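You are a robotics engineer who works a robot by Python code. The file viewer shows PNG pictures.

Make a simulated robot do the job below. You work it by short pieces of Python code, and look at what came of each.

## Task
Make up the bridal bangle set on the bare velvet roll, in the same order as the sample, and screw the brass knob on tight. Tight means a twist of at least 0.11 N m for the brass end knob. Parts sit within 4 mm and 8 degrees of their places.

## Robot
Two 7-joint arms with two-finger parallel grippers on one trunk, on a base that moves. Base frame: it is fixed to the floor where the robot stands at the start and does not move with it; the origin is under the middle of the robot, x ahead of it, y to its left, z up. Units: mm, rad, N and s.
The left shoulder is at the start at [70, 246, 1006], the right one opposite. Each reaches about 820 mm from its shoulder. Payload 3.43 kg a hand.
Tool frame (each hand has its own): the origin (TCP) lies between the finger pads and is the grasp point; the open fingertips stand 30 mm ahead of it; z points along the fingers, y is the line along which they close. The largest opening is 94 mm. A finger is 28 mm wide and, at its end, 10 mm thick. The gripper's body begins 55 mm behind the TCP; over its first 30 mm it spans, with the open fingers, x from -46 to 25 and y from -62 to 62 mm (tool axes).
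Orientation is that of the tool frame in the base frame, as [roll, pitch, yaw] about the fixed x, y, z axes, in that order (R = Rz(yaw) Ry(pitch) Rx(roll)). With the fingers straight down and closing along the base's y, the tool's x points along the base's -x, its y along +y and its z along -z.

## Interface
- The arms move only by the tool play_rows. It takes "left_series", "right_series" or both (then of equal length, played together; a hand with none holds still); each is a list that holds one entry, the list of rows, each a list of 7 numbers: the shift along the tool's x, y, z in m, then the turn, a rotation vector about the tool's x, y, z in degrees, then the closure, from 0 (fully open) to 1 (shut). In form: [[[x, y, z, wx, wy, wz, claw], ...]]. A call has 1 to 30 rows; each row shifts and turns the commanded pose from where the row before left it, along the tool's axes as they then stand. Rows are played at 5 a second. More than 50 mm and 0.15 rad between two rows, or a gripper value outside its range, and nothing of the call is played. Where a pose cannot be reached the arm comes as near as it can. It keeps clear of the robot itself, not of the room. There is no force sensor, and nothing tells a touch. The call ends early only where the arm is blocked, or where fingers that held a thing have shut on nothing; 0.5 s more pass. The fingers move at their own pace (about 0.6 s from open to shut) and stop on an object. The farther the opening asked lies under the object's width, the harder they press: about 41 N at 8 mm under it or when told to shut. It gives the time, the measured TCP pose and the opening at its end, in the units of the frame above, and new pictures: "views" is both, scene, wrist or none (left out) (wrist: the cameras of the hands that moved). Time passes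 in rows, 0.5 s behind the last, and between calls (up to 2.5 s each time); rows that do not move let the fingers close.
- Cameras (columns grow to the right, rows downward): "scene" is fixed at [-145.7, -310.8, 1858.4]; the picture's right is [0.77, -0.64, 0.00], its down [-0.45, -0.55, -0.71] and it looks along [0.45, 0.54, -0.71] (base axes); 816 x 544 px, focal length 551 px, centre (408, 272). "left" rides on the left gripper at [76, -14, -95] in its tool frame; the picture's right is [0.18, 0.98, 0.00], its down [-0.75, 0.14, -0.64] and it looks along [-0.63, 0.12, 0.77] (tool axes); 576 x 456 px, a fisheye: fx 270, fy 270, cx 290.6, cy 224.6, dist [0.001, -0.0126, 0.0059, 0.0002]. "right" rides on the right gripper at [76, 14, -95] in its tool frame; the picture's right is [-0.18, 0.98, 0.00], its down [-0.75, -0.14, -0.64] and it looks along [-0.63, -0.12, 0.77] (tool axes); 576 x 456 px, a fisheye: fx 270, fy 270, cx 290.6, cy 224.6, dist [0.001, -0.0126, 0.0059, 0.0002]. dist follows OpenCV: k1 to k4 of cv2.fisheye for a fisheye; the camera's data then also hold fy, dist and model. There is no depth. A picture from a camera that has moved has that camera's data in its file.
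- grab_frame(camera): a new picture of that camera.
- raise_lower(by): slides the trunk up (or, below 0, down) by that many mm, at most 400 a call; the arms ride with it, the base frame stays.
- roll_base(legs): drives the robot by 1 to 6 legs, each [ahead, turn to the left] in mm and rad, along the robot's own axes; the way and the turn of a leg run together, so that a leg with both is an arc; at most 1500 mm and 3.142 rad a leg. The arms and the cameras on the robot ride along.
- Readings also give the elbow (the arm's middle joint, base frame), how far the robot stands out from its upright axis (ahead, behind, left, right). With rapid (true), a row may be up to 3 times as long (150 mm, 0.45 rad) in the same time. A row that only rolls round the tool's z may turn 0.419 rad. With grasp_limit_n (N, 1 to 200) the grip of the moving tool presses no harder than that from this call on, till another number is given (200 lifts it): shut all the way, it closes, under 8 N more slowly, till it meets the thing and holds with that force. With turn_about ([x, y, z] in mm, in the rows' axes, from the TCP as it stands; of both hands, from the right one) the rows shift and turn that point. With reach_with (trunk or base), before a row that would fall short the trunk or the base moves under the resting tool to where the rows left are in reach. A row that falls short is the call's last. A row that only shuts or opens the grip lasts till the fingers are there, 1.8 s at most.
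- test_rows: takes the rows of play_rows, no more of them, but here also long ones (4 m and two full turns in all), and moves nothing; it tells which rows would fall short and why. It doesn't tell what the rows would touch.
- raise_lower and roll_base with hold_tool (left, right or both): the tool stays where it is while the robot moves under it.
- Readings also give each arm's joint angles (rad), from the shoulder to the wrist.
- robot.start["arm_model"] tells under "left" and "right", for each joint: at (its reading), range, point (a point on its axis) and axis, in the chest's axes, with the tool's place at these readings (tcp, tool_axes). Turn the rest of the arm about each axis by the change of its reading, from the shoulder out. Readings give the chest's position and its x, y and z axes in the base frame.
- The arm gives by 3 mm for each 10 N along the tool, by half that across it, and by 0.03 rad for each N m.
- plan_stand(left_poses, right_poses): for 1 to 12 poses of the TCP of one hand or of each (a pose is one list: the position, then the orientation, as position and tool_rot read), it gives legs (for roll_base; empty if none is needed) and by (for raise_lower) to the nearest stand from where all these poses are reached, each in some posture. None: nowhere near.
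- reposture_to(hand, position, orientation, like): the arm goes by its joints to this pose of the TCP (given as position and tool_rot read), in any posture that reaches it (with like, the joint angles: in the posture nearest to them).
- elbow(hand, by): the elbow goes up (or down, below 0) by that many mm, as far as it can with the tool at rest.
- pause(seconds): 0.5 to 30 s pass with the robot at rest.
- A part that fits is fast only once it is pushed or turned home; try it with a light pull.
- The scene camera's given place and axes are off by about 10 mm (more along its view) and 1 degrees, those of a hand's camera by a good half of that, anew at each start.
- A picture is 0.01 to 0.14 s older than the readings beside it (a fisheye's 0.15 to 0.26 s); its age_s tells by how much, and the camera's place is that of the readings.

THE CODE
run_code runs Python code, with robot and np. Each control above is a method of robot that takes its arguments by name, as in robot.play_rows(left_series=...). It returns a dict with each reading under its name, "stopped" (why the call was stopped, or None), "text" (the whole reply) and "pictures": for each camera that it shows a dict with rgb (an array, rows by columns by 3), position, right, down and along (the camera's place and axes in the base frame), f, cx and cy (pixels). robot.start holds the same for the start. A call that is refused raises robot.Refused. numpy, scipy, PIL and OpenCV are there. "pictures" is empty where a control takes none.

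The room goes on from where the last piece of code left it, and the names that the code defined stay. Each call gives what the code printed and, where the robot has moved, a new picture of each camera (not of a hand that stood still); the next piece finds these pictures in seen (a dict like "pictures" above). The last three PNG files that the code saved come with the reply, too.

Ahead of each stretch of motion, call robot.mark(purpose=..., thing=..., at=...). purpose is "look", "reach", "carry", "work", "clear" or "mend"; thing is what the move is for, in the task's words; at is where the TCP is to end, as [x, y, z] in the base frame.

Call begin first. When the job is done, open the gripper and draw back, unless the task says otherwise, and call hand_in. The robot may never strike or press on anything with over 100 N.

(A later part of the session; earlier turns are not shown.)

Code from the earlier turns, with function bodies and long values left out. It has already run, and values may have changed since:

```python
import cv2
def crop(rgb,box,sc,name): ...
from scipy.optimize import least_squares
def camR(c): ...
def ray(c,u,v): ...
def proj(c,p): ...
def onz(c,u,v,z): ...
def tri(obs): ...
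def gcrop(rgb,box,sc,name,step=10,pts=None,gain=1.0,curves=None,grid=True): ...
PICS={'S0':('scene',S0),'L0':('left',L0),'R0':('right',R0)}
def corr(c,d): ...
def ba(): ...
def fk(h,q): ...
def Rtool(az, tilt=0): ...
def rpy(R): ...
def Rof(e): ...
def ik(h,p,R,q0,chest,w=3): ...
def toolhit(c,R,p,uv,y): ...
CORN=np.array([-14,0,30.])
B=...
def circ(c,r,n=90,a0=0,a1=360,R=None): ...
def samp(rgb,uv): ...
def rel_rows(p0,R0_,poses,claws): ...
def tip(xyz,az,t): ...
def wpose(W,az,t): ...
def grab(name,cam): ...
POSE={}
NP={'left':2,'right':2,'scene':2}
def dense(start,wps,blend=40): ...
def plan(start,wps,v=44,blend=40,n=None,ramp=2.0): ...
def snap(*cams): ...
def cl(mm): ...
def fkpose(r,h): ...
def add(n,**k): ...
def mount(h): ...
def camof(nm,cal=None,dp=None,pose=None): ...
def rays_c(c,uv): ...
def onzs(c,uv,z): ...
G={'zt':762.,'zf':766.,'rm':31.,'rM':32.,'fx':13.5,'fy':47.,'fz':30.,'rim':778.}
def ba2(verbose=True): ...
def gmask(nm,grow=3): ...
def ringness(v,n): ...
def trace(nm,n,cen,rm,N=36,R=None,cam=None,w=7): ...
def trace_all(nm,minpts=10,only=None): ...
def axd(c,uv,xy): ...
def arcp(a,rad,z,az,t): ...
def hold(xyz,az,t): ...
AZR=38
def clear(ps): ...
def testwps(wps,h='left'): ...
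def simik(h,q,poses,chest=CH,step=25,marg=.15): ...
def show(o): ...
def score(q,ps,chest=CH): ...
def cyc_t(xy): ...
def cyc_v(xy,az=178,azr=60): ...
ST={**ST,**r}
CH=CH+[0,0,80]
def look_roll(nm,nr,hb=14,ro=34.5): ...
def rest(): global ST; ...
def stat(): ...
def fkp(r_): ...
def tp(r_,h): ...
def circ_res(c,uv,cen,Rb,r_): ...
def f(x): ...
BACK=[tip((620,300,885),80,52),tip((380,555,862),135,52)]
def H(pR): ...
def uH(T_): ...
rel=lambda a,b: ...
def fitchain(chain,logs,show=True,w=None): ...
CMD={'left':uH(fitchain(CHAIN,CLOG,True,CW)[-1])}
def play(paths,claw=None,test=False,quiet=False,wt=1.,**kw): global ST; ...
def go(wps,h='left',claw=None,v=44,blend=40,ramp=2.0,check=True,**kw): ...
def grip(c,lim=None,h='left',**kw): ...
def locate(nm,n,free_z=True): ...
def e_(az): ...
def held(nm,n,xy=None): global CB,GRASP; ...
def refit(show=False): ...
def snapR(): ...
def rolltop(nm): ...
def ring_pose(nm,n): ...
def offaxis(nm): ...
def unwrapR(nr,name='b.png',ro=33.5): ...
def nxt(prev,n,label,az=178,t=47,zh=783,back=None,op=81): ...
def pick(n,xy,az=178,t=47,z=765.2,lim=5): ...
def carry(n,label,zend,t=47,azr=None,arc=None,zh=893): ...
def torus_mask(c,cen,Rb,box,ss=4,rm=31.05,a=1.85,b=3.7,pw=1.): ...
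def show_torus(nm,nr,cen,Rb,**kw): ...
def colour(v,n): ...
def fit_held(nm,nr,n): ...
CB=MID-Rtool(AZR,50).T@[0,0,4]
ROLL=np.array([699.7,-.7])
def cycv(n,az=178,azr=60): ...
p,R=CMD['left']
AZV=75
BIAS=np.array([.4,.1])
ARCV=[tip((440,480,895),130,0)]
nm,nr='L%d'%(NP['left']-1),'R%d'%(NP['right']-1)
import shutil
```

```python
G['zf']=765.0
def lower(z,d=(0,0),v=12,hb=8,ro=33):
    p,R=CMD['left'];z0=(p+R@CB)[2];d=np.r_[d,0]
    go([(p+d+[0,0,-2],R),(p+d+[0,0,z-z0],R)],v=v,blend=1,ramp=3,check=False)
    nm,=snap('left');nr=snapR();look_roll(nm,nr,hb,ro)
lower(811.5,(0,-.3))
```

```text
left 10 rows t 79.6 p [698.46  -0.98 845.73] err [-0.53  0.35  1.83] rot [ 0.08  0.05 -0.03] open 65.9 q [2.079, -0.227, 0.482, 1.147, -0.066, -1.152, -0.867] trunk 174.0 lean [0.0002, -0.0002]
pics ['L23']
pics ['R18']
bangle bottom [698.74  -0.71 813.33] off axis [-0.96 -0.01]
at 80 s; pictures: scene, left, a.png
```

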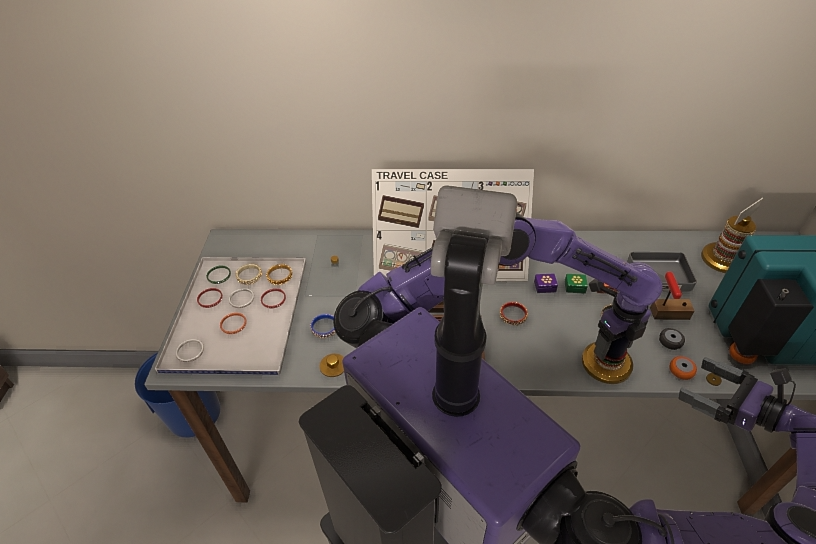

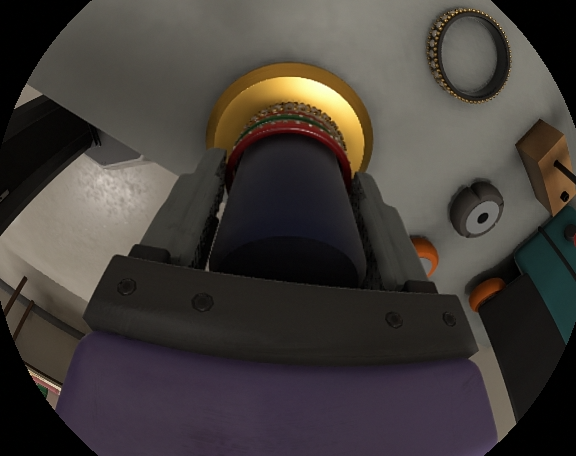

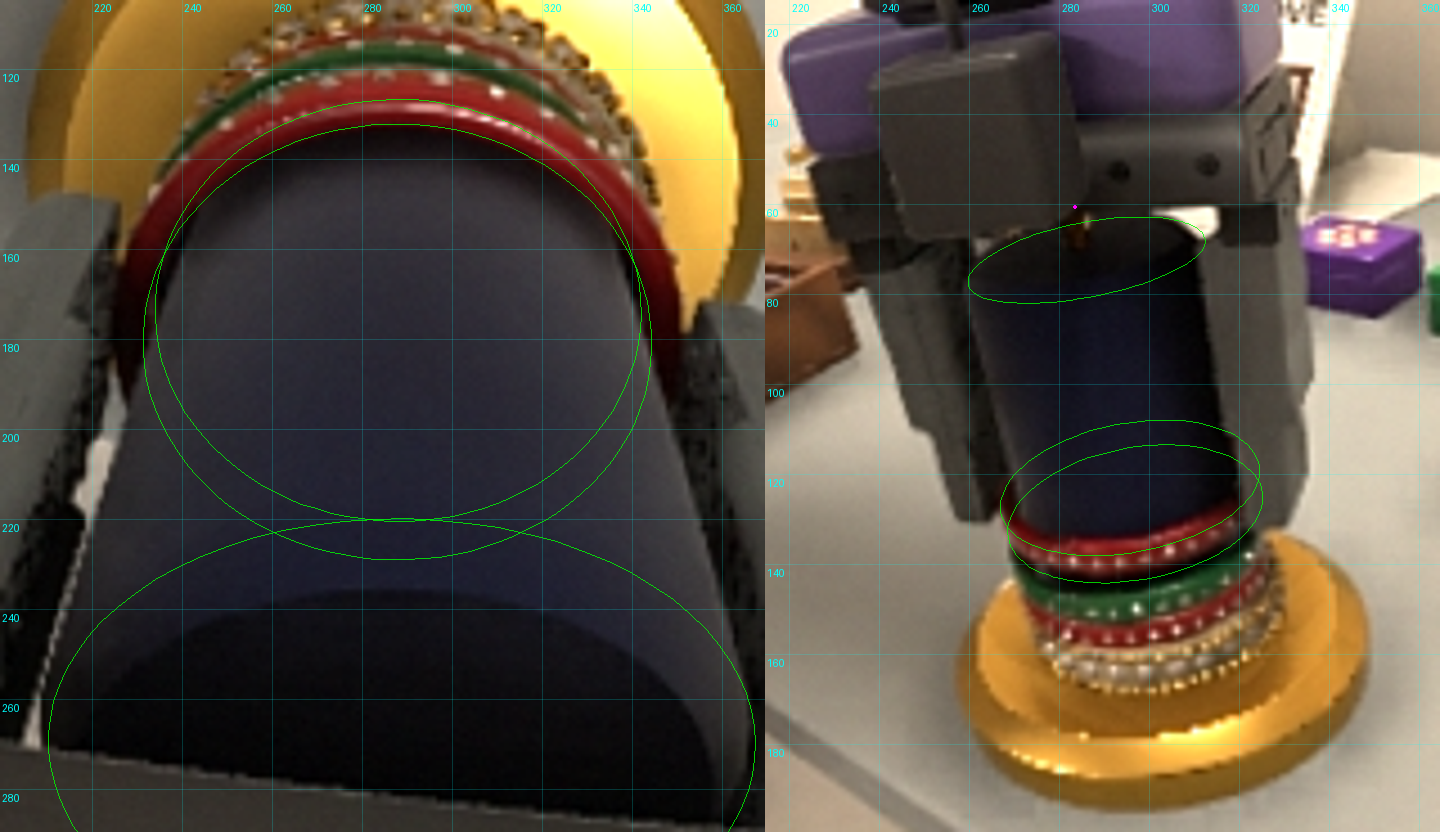

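```python
def nxt(prev,n,label,az=183,t=0,zh=783,back=None,op=81,dz=0,za=838):
    p,R=CMD['left'];p=p+[0,0,-dz];low=(p+np.array([[-14,0,30],[14,0,30]])@R.T)[:,2].min();up=(p+[0,0,928-low],R)
    wps=[up]+(BACKV if back is None else back)+[tip((*B[n],za),az,t),tip((*B[n],zh),az,t)]
    ps=plan((p,R),wps,v=47,blend=30,ramp=2.5);print(len(ps),clear(ps))
    assert len(ps)<=30 and clear(ps)[0]>40 and clear(ps)[1]>835 and play({'left':ps},test=True)
    robot.mark(purpose='clear',thing=prev,at=up[0].tolist())
    if dz:play({'left':[(p,R)]*3},claw={'left':[1,1,cl(op)]},wt=.5)
    else:grip(cl(op),wt=.5)
    assert ST['left_opening']>77
    robot.mark(purpose='reach',thing=label,at=tip((*B[n],zh-17),az,t)[0].tolist())
    play({'left':ps},wt=.6);nm,=snap('left');nr=snapR();unwrapR(nr)
    if n!='knob':locate(nm,n);return locate(nm,n,False)
BACKV=[tip((430,470,872),130,0)]
B['w2']=np.array([-39.3,689.3])
xy=nxt('red bangle','w2','white bangle',dz=2.5)
```

```text
29 (93, 834)
Traceback (most recent call last):
  File "code48", line 16, in <module>
    xy=nxt('red bangle','w2','white bangle',dz=2.5)
  File "code48", line 6, in nxt
    assert len(ps)<=30 and clear(ps)[0]>40 and clear(ps)[1]>835 and play({'left':ps},test=True)
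           ^^^^^^^^^^^^^^^^^^^^^^^^^^^^^^^^^^^^^^^^^^^^^^^^^^^^^^^^^^^^^^^^^^^^^^^^^^^^^^^^^^^^
AssertionError
at 80 s; pictures: none, as the robot has not moved
```

```python
xy=nxt('red bangle','w2','white bangle',dz=2.5,za=845,back=[tip((430,470,878),130,0)])
```

```text
29 (96, 840)
left 3 rows t 80.4 p [699.29  -1.06 843.37] err [0.3  0.26 1.98] rot [ 0.09 -0.01 -0.  ] open 80.9 q [2.072, -0.229, 0.478, 1.141, -0.068, -1.148, -0.869] trunk 174.0 lean [0.0001, -0.0002]
left 29 rows t 86.8 p [-38.56 691.7  812.74] err [ 0.74  2.4  -0.26] rot [ 0.01 -0.13 -0.23] open 80.9 q [2.595, 1.281, -2.047, 1.414, 1.576, -1.309, -2.264] trunk 174.0 lean [0.0, 0.0002]
pics ['L24']
pics ['R19']
w2 at [-39.5  689.86] map [-39.3 689.3] floor 763.48 n 64 rms 0.31
w2 at [-40.2  689.54] map [-39.3 689.3] floor 764.97 n 64 rms 0.33
at 87 s; pictures: scene, left, b.png
```

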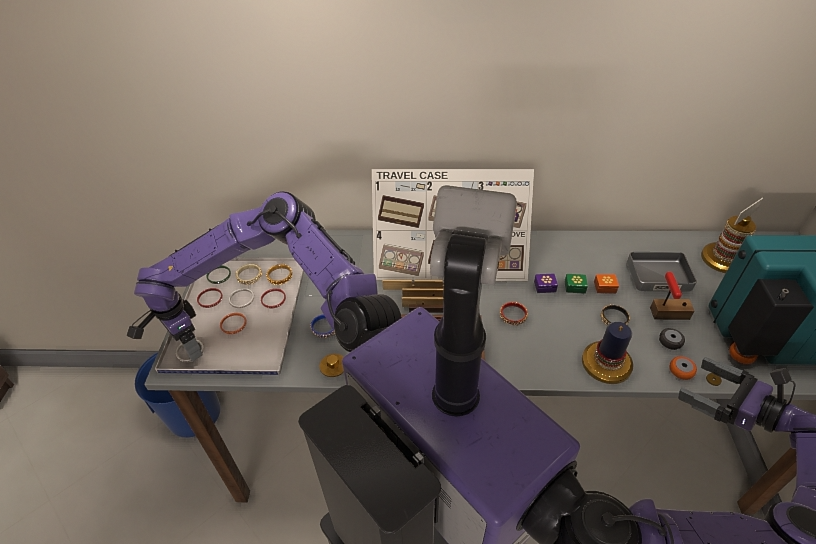

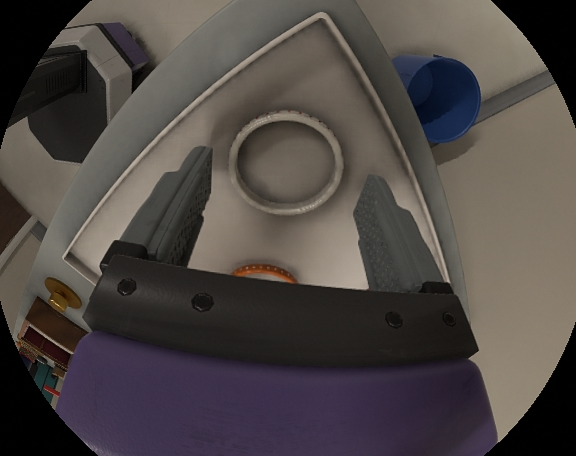

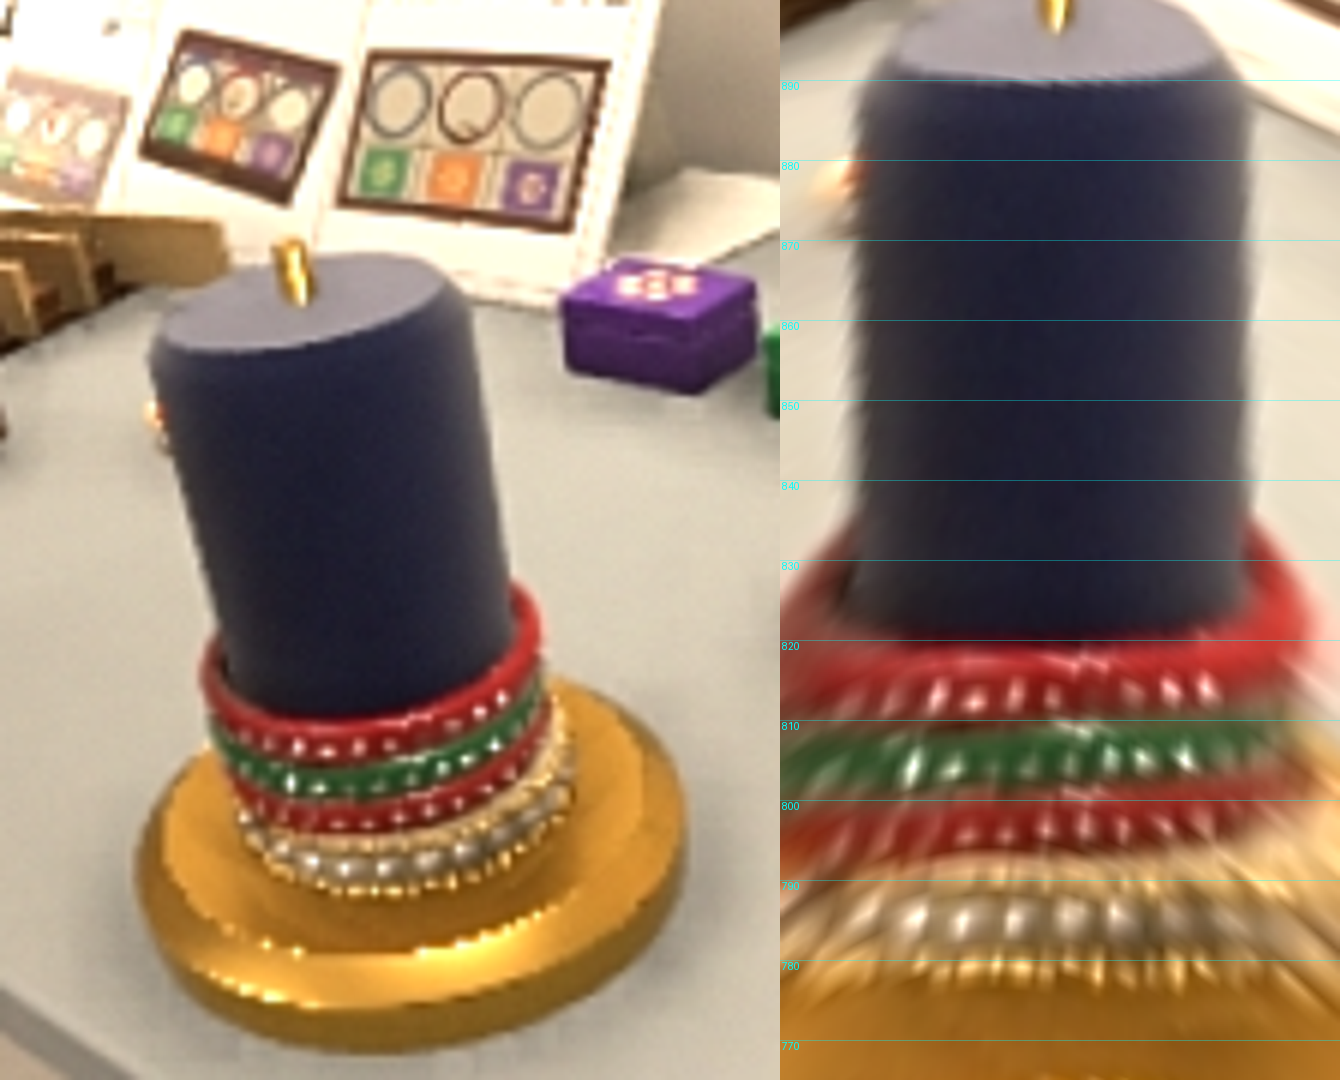

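```python
def rolltop(nm):
    cam=camof(nm,dp=np.zeros(6));rgb=PICS[nm][1]['rgb'].astype(float);u,v=proj(cam,[*ROLL,891])[0]
    yy,xx=np.mgrid[:456,:576];k=np.hypot(xx-u,yy-v)<17;g=rgb[...,0]-rgb[...,2];m=(k&(g>22)).astype(np.uint8)
    m=cv2.morphologyEx(m,cv2.MORPH_CLOSE,np.ones((5,5),np.uint8))
    nl,lab,stt,cen=cv2.connectedComponentsWithStats(m);i=1+stt[1:,4].argmax();q=onz(cam,*cen[i],891.2);print('stud px',cen[i],'area',stt[i,4],'->',q[:2]);return q[:2]
rolltop('L22')
pick('w2',np.array([-39.6,689.6]),az=183,t=0,z=765.3)
assert np.abs(CB[:2]).max()<3
d=carry('w2','white bangle',817,t=0,azr=AZV,arc=ARCV)
```

```text
stud px [288.13 175.77] area 179 -> [700.2  -1.1]
left 4 rows t 88.1 p [-38.56 690.27 796.79] err [1.49 2.11 1.49] rot [-0.01 -0.05 -0.17] open 80.9 q [2.597, 1.306, -2.023, 1.405, 1.571, -1.272, -2.279] trunk 174.0 lean [0.0001, 0.0001]
tip err [1.07 0.66 1.49]
left 1 rows t 89.9 p [-38.15 690.61 796.12] err [1.89 2.45 0.82] rot [-0.13 -0.03 -0.15] open 66.1 q [2.597, 1.307, -2.021, 1.403, 1.569, -1.271, -2.276] trunk 174.0 lean [0.0001, 0.0001]
pics ['L25']
w2 at [-40.26 689.85] map [-39.3 689.3] floor 764.99 n 40 rms 0.25
CB [ 2.15 -0.59 31.12]
29 (92, 852)
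left 29 rows t 96.9 p [698.76  -3.64 924.18] err [-0.55 -0.61  0.06] rot [0.31 0.02 0.01] open 66.1 q [2.239, -0.232, 0.485, 1.15, 0.089, -1.307, -0.86] trunk 174.0 lean [0.0002, -0.0002]
pics ['L26']
pics ['R20']
stud px [289.73 172.43] area 191 -> [700.29  -0.14]
bottom z 893.1 off [-1.55 -1.09]
bangle bottom [698.74  -1.24 893.07] off axis [-0.96 -0.54]
at 97 s; pictures: scene, left, a.png
```

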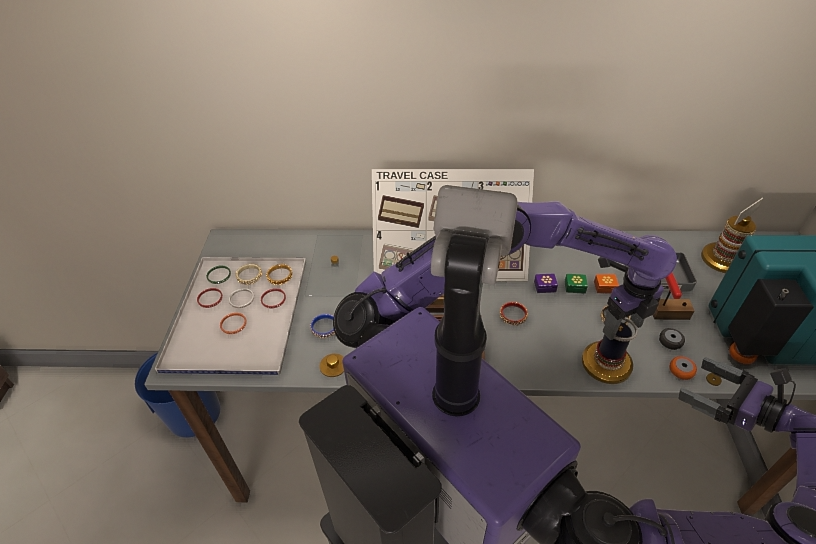

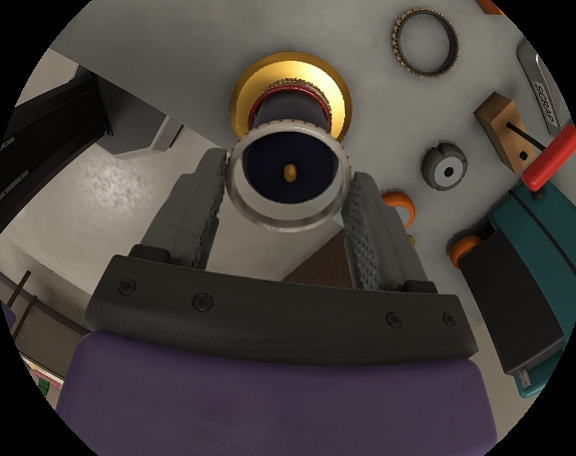

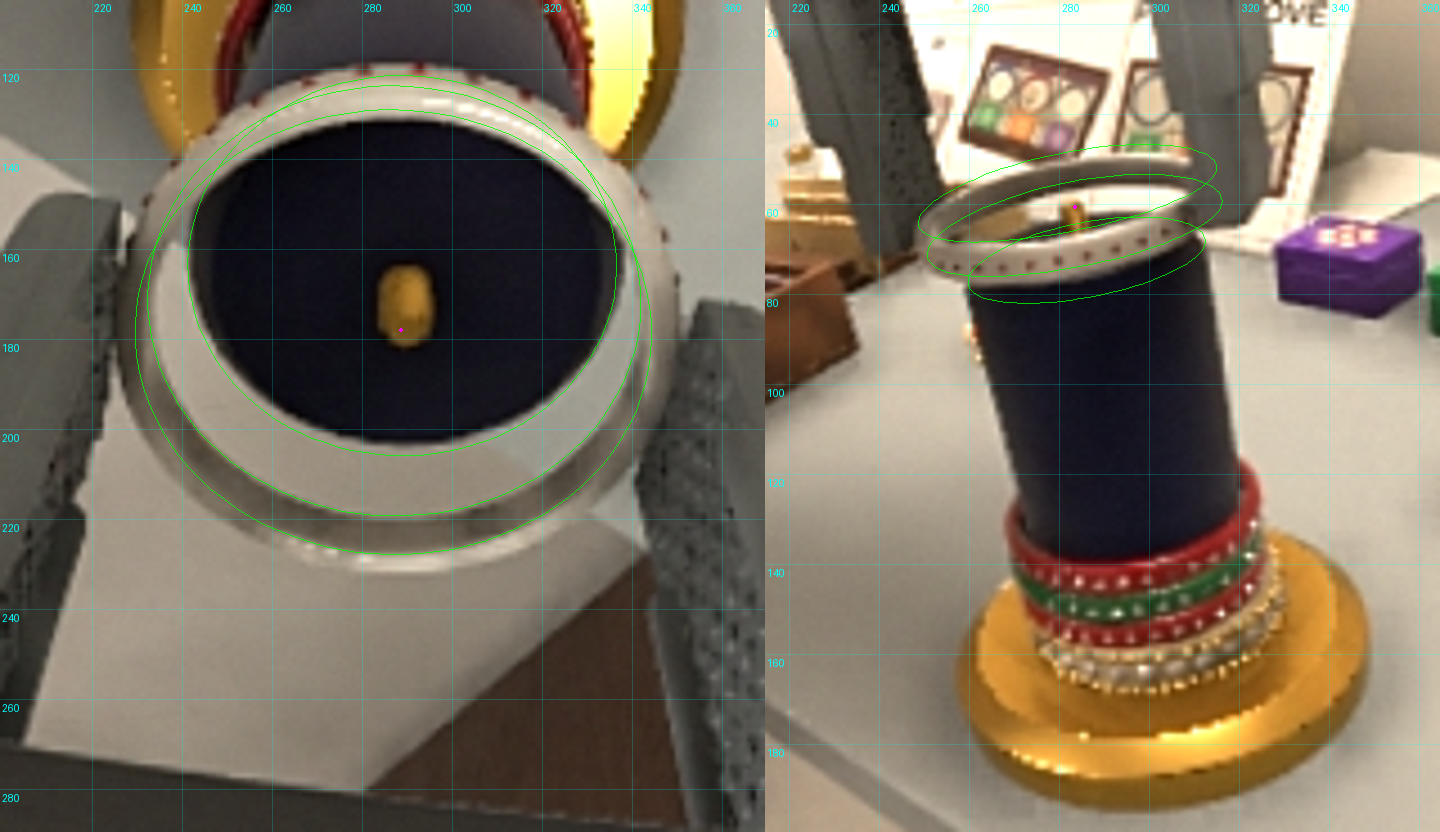

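```python
lower(817.0,(1.0,1.3))
```

```text
left 10 rows t 99.2 p [700.05  -2.49 850.43] err [-0.26 -0.76  2.31] rot [ 0.23  0.   -0.05] open 65.9 q [2.086, -0.236, 0.475, 1.136, -0.047, -1.164, -0.871] trunk 174.0 lean [0.0001, 0.0]
pics ['L27']
pics ['R21']
bangle bottom [700.04  -0.14 819.32] off axis [0.34 0.56]
at 99 s; pictures: scene, left, a.png
```

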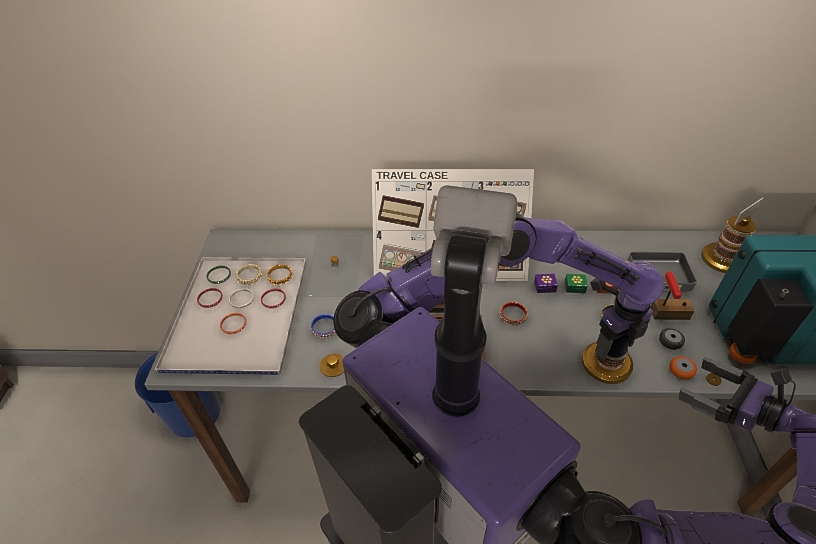

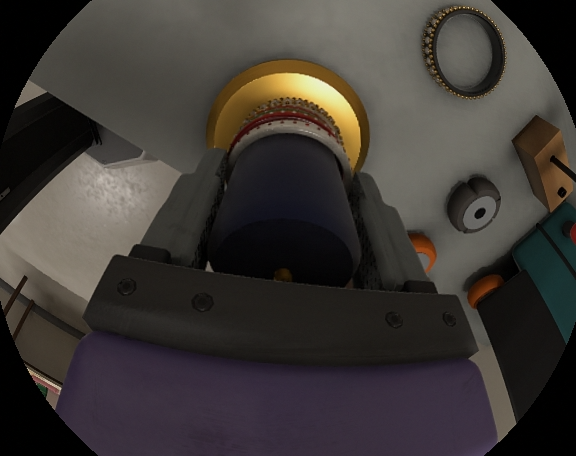

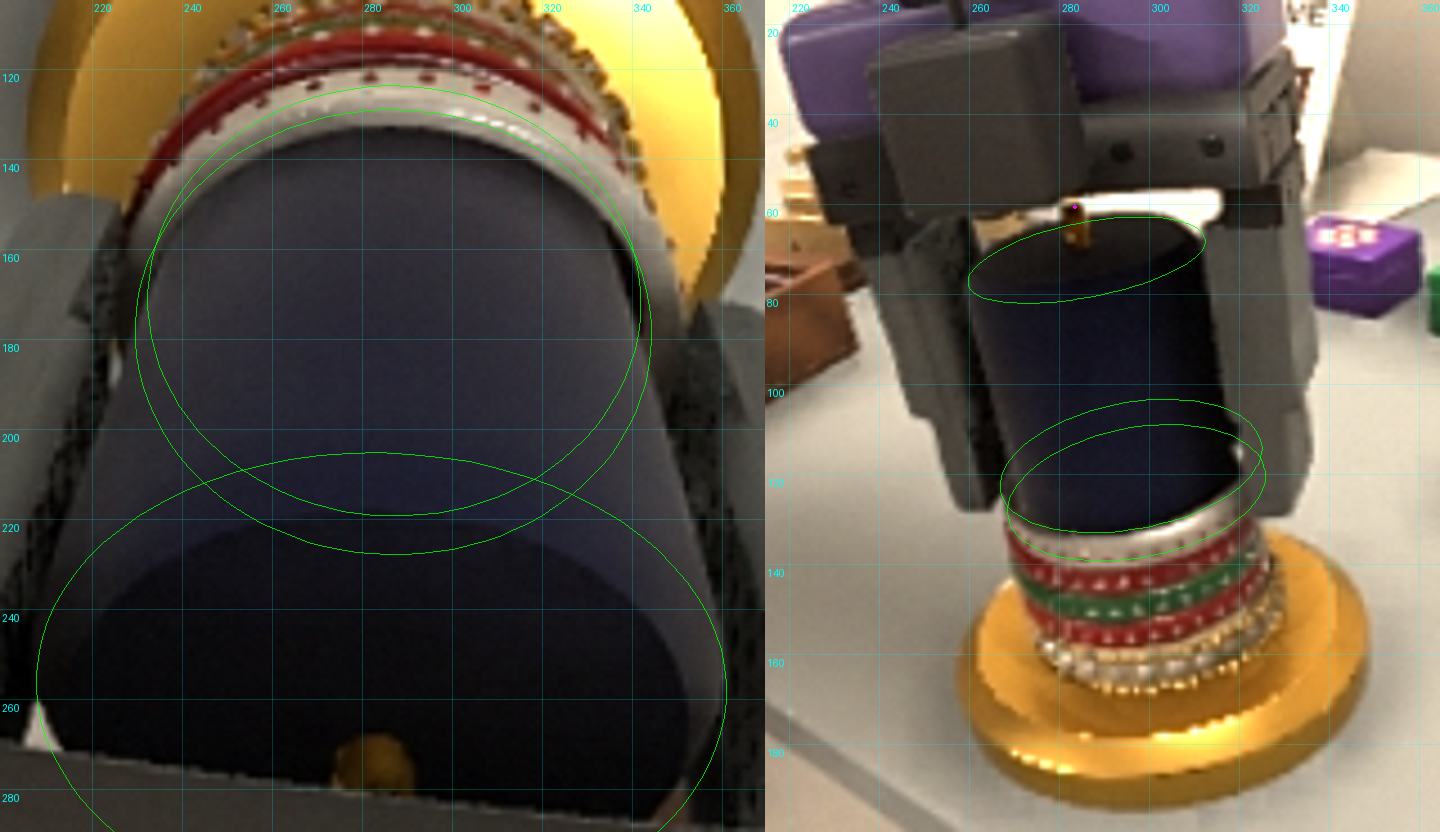

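```python
BACKV=[tip((390,470,878),135,0)];ARCV=[tip((390,480,892),135,0)]
xy=nxt('white bangle','gold','gold bangle',za=845,zh=788,op=83)
```

```text
25 (48, 840)
left 1 rows t 99.8 p [700.07  -2.16 848.79] err [-0.24 -0.43  0.66] rot [0.21 0.06 0.02] open 82.8 q [2.082, -0.236, 0.473, 1.136, -0.047, -1.161, -0.871] trunk 174.0 lean [0.0002, -0.0002]
left 25 rows t 105.6 p [263.91 771.17 821.64] err [0.27 2.21 3.64] rot [-0.17 -0.03 -0.2 ] open 82.8 q [2.557, 0.944, -1.297, 1.297, 0.745, -1.031, -1.388] trunk 174.0 lean [0.0001, 0.0003]
pics ['L28']
pics ['R22']
gold at [263.78 767.71] map [263.64 768.97] floor 761.4 n 72 rms 0.52
gold at [262.41 767.57] map [263.64 768.97] floor 764.72 n 72 rms 0.56
at 106 s; pictures: scene, left, b.png
```

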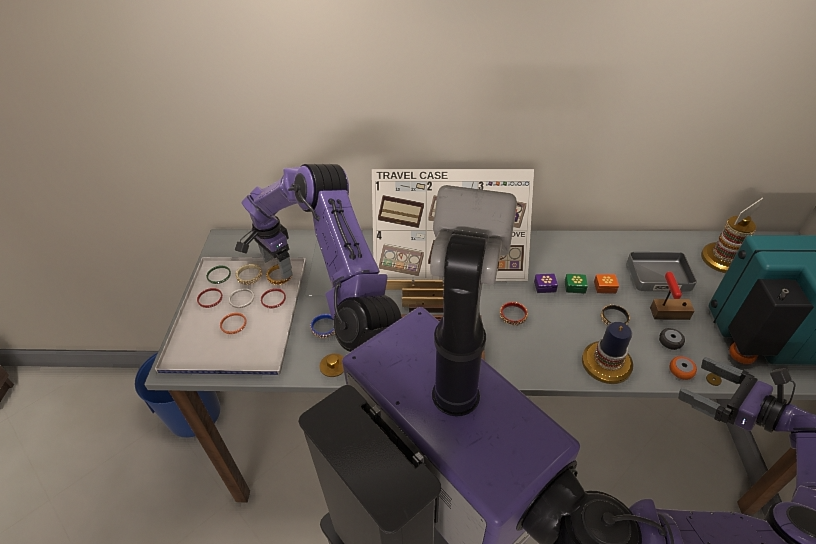

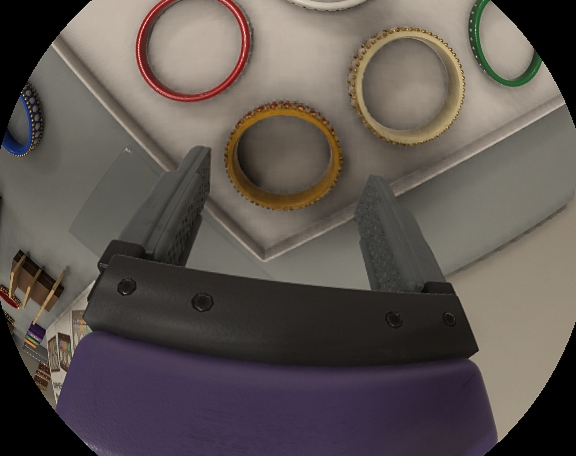

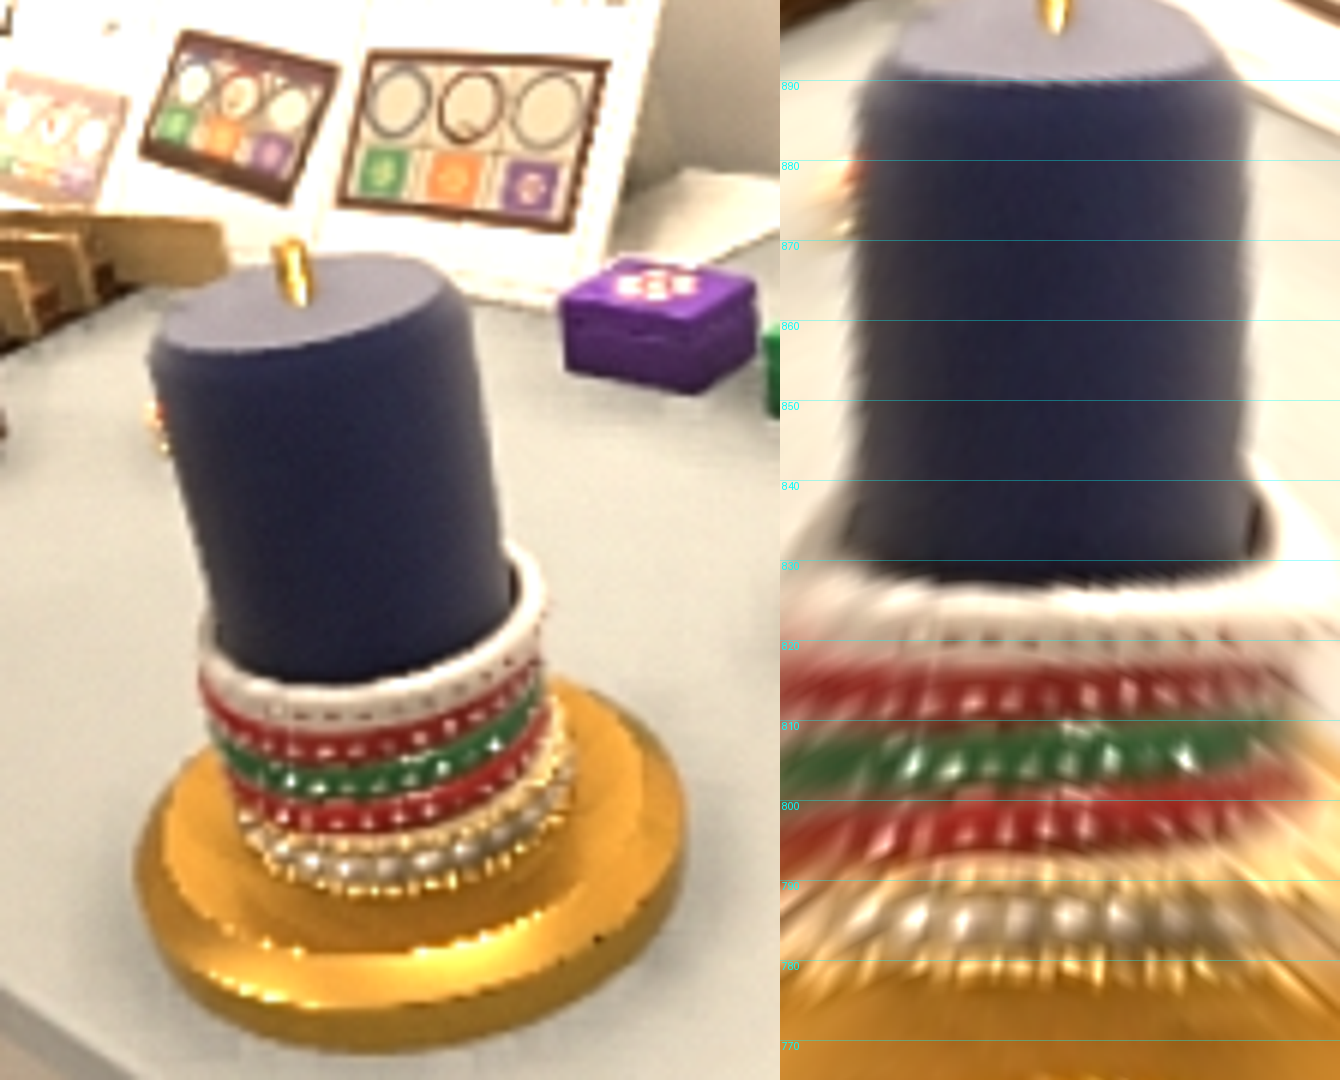

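```python
def pick(n,xy,az=183,t=0,z=766.3,lim=5,tol=2.3):
    e=tp(ST,'left')[0]-CMD['left'][0];c=.5*e+.5*np.array([.8,1.8,1.2])
    go([tip(np.r_[xy,z]-c,az,t)],v=8,ramp=1.5,check=False)
    p,R=tp(ST,'left');e=p+R@(CORN if t else np.array([0,0,30.]))-np.r_[xy,z];print('tip err',e)
    assert np.abs(e).max()<tol
    grip(1,lim);assert 64<ST['left_opening']<73
    nm,=snap('left');held(nm,n);CB[1]=.15
pick('gold',np.array([263.,768.2]),z=767.5,lim=8)
assert np.abs(CB[:2]).max()<3.5
BIAS=np.array([-.2,-.4])
d=carry('gold','gold bangle',825,t=0,azr=AZV,arc=ARCV)
```

```text
left 5 rows t 107.0 p [264.3  767.2  796.59] err [1.83 1.01 1.51] rot [-0.15 -0.05 -0.05] open 82.8 q [2.529, 0.988, -1.251, 1.292, 0.724, -0.976, -1.401] trunk 174.0 lean [0.0001, 0.0001]
tip err [ 1.33 -1.08 -0.91]
left 1 rows t 108.4 p [264.5  767.66 796.64] err [2.03 1.46 1.56] rot [-0.17 -0.01 -0.07] open 69.6 q [2.527, 0.988, -1.25, 1.29, 0.723, -0.976, -1.4] trunk 174.0 lean [0.0001, 0.0001]
pics ['L29']
gold at [264.79 768.35] map [263.64 768.97] floor 765.01 n 48 rms 0.73
CB [-0.33  0.77 31.63]
25 (53, 844)
left 25 rows t 113.9 p [696.33  -0.83 924.29] err [-3.51 -0.88 -0.34] rot [ 0.11  0.1  -0.12] open 69.6 q [2.246, -0.215, 0.497, 1.173, 0.072, -1.299, -0.86] trunk 174.0 lean [0.0004, -0.0002]
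pics ['L30']
pics ['R23']
stud px [294.6  175.67] area 190 -> [700.29   0.31]
bottom z 892.7 off [-3.96 -1.42]
bangle bottom [696.33  -1.12 892.66] off axis [-3.37 -0.42]
at 114 s; pictures: scene, left, a.png
```

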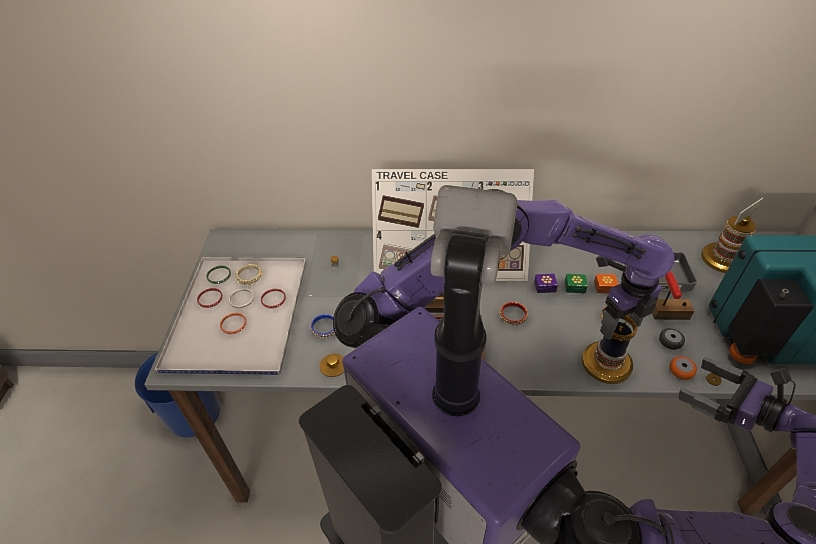

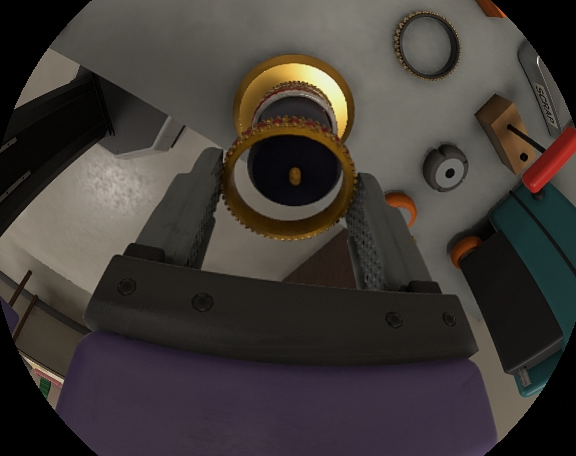

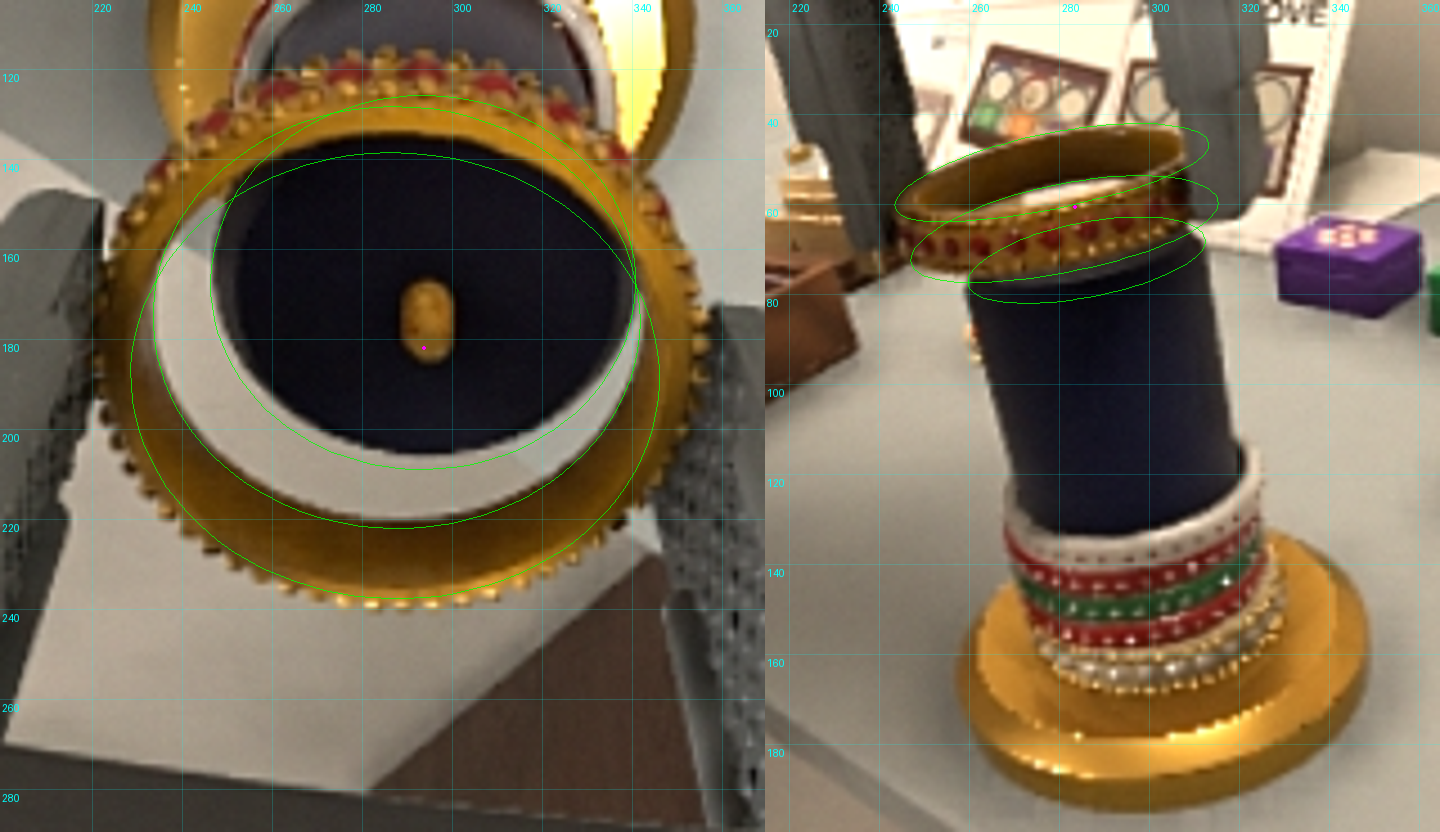

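```python
def ring_inner(nm,hb):
    # inner edge of the held ring against the dark roll (near side, top edge) and against the background (far side, bottom edge)
    cam=camof(nm,dp=np.zeros(6));p,R=POSE[nm];rgb=cam['rgb'];cb=p+R@CB;azt=np.degrees(np.arctan2(R[1,0],R[0,0]))-10;E=[]
    e0=.4 if hb>10 else 1.7
    for a0,a1,z in((-45,45,hb-e0),(125,235,e0)):
        rs=np.linspace(25,34,55);U=np.stack([proj(cam,circ(cb+[0,0,z],r_,19,azt+a0,azt+a1)) for r_ in rs],1)
        for uv in U:
            v=samp(rgb,uv);g=np.linalg.norm(v[4:]-v[:-4],axis=1);k=np.where(g>.6*g.max())[0][0];k=k+g[k:k+7].argmax();E.append(onzs(cam,uv[k+2],cb[2]+z)[0,:2])
    E=np.array(E);o=least_squares(lambda x:np.linalg.norm(E-x[:2],axis=1)-x[2],[*cb[:2],29.5],loss='cauchy',f_scale=.25)
    print('bore centre',o.x,'minus model',o.x[:2]-cb[:2],'mad',np.median(np.abs(o.fun)).round(2));return o.x[:2]
for k,hb in(('L30',14),):ring_inner(k,hb)
rest();print(tp(ST,'left')[0]-CMD['left'][0],ST['left_joint angles'])
nm,=snap('left');print('off',ring_inner(nm,14)-rolltop(nm))
```

```text
bore centre [696.72   0.76  29.65] minus model [0.39 1.88] mad 0.12
t 114.4 [696.39  -1.05 924.26] fk [696.26  -1.02 924.29] [132.3, 0.4, 1086.8] [0.0003, -0.0002, 1.0]
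[-3.45 -1.1  -0.37] [2.246, -0.215, 0.497, 1.173, 0.072, -1.297, -0.86]
pics ['L31']
bore centre [696.74   0.62  29.62] minus model [0.32 1.98] mad 0.11
stud px [294.19 177.48] area 196 -> [700.08  -1.04]
off [-3.34  1.66]
at 114 s; pictures: scene
```

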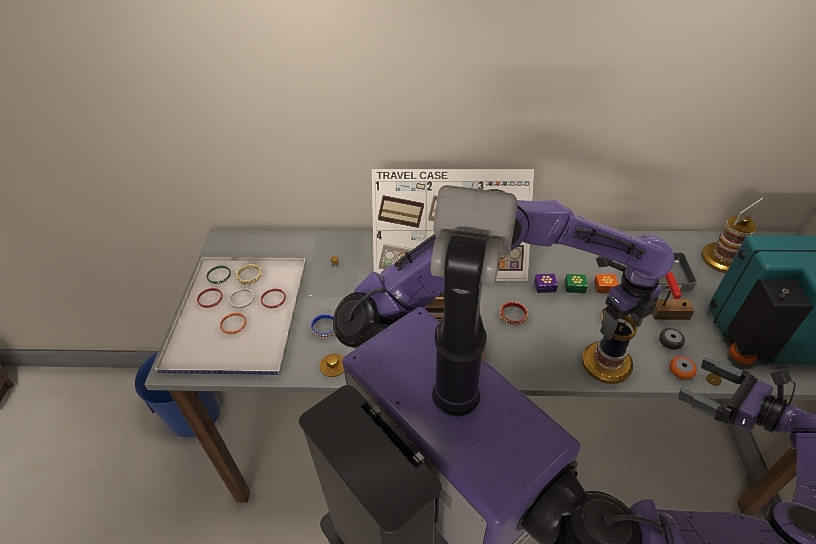

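```python
def nudge(d,dz,hb,pause=True):
    p,R=CMD['left'];d=np.r_[d,-dz];play({'left':[(p+d*.6,R),(p+d,R),(p+d,R)]})
    nm,=snap('left');off=ring_inner(nm,hb)-rolltop(nm);print('off',off);return off
off=nudge((3.0,-1.4),4,14)
```

```text
left 3 rows t 115.2 p [701.    -2.42 920.98] err [-1.84 -1.07  0.35] rot [ 0.1   0.04 -0.08] open 69.6 q [2.224, -0.223, 0.492, 1.141, 0.073, -1.307, -0.86] trunk 174.0 lean [0.0003, -0.0001]
pics ['L32']
bore centre [701.34  -0.78  29.63] minus model [0.31 1.94] mad 0.09
stud px [288.39 178.91] area 198 -> [701.65  -1.18]
off [-0.31  0.4 ]
at 115 s; pictures: scene, left
```

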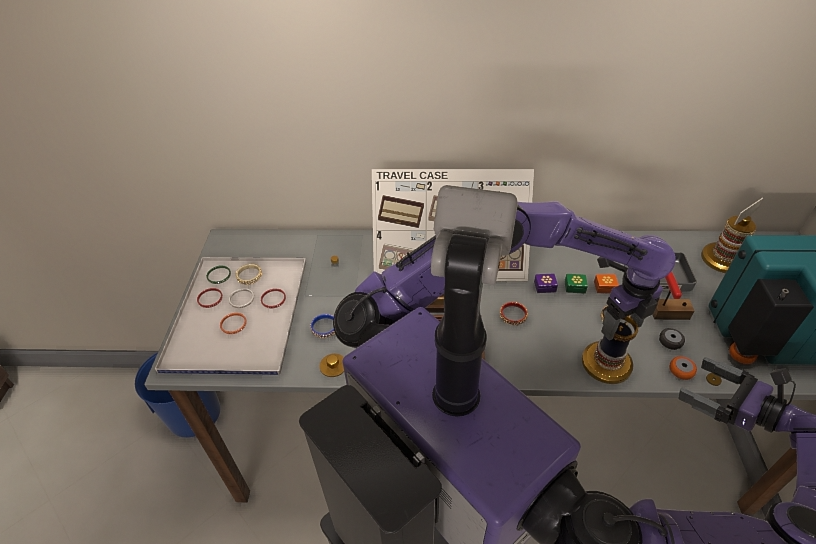

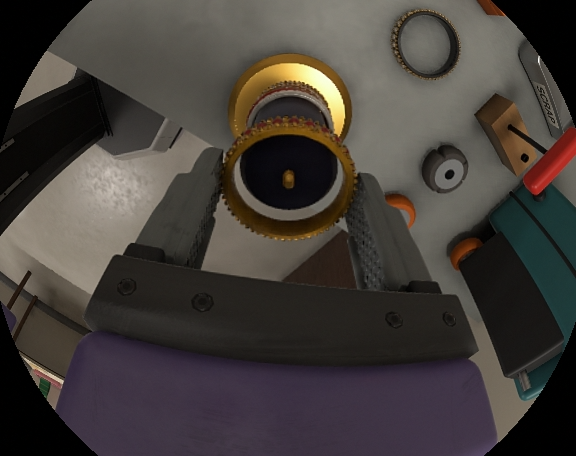

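```python
nm,=snap('left');print('off',ring_inner(nm,14)-rolltop(nm))
rest();print(tp(ST,'left')[0]-CMD['left'][0],ST['left_joint angles'])
nm,=snap('left');print('off',ring_inner(nm,14)-rolltop(nm))
```

```text
pics ['L33']
bore centre [701.37  -0.78  29.62] minus model [0.34 1.94] mad 0.11
stud px [288.39 178.91] area 198 -> [701.65  -1.18]
off [-0.28  0.4 ]
t 115.7 [701.1   -2.48 920.95] fk [701.27  -2.34 921.32] [132.2, 0.4, 1086.8] [0.0002, -0.0001, 1.0]
[-1.74 -1.13  0.32] [2.224, -0.223, 0.492, 1.141, 0.072, -1.306, -0.86]
pics ['L34']
bore centre [701.53  -0.87  29.62] minus model [0.37 1.91] mad 0.14
stud px [285.34 178.87] area 196 -> [700.16  -1.08]
off [1.37 0.21]
at 116 s; pictures: scene
```

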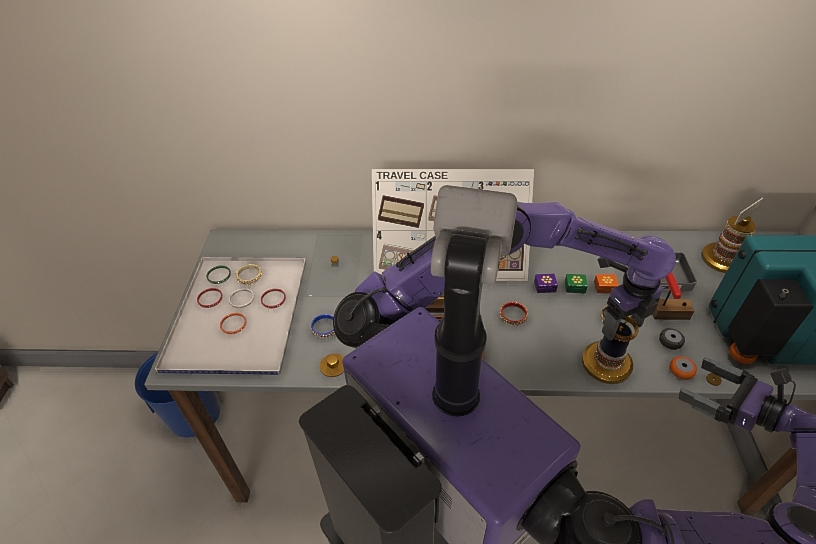

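```python
ROLL=np.array([700.15,-1.07])
p,R=POSE[nm];CB=CB+R.T@[.35,1.93,0]
lower(825.0,(-2.0,-.5),hb=14,ro=34.5)
```

```text
left 9 rows t 118.0 p [699.38  -1.94 858.49] err [-1.46 -0.09  1.85] rot [ 0.11  0.06 -0.17] open 69.6 q [2.11, -0.236, 0.471, 1.148, -0.024, -1.171, -0.88] trunk 174.0 lean [0.0003, 0.0]
pics ['L35']
pics ['R24']
bangle bottom [699.76  -0.3  826.85] off axis [-0.39  0.77]
at 118 s; pictures: scene, left, a.png
```

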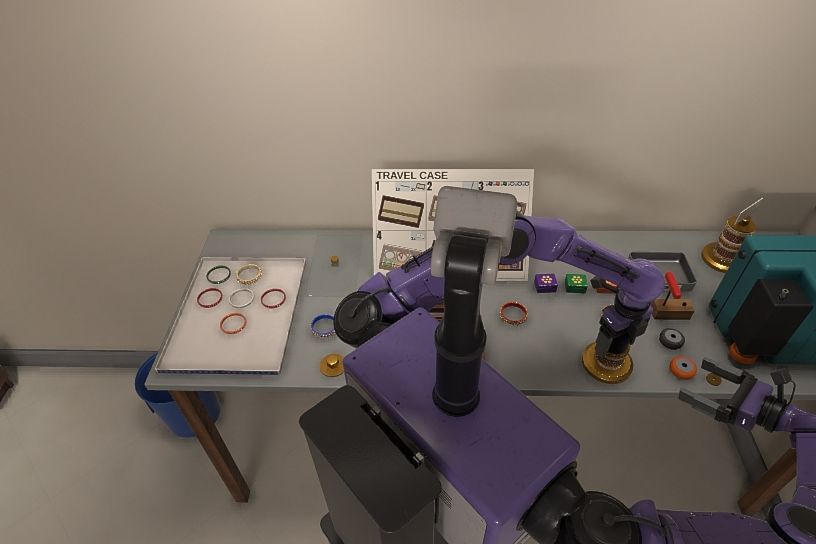

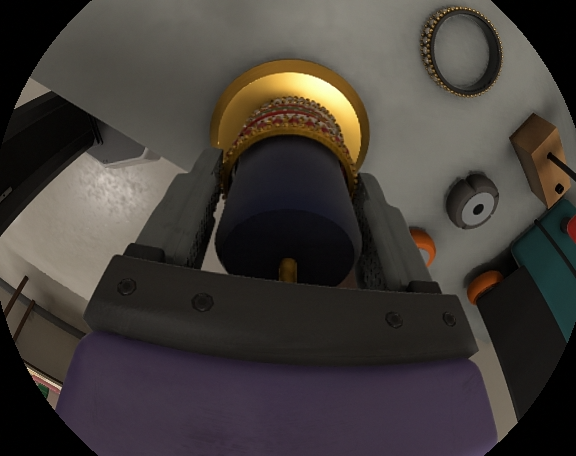

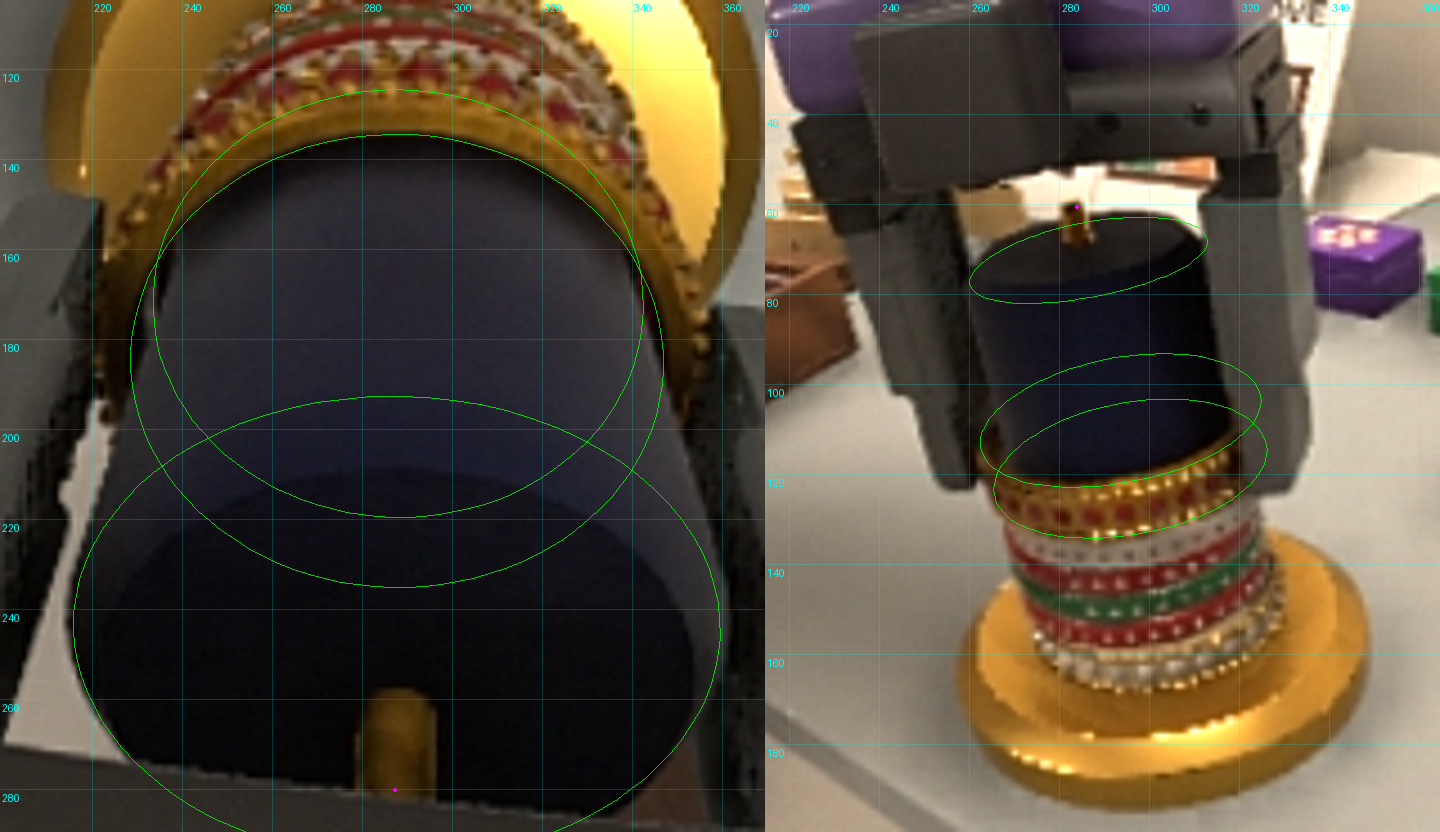

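```python
print(B['w1']);B['w1']=np.array([141.2,761.])
xy=nxt('gold bangle','w1','white bangle',za=845,op=82,back=[tip((410,470,878),133,0)])
```

```text
[141.21 763.23]
26 (84, 840)
left 1 rows t 118.6 p [699.38  -2.24 857.88] err [-1.46 -0.4   1.25] rot [ 0.12  0.04 -0.12] open 82.2 q [2.107, -0.237, 0.471, 1.145, -0.024, -1.173, -0.88] trunk 174.0 lean [0.0002, -0.0002]
left 26 rows t 124.4 p [142.18 764.04 815.11] err [0.98 3.04 2.11] rot [ 0.04 -0.21 -0.28] open 82.2 q [2.63, 1.044, -1.609, 1.333, 1.005, -1.072, -1.745] trunk 174.0 lean [0.0, 0.0003]
pics ['L36']
pics ['R25']
w1 at [140.31 760.96] map [141.2 761. ] floor 763.19 n 67 rms 0.26
w1 at [139.49 760.72] map [141.2 761. ] floor 764.93 n 67 rms 0.27
at 124 s; pictures: scene, left, b.png
```

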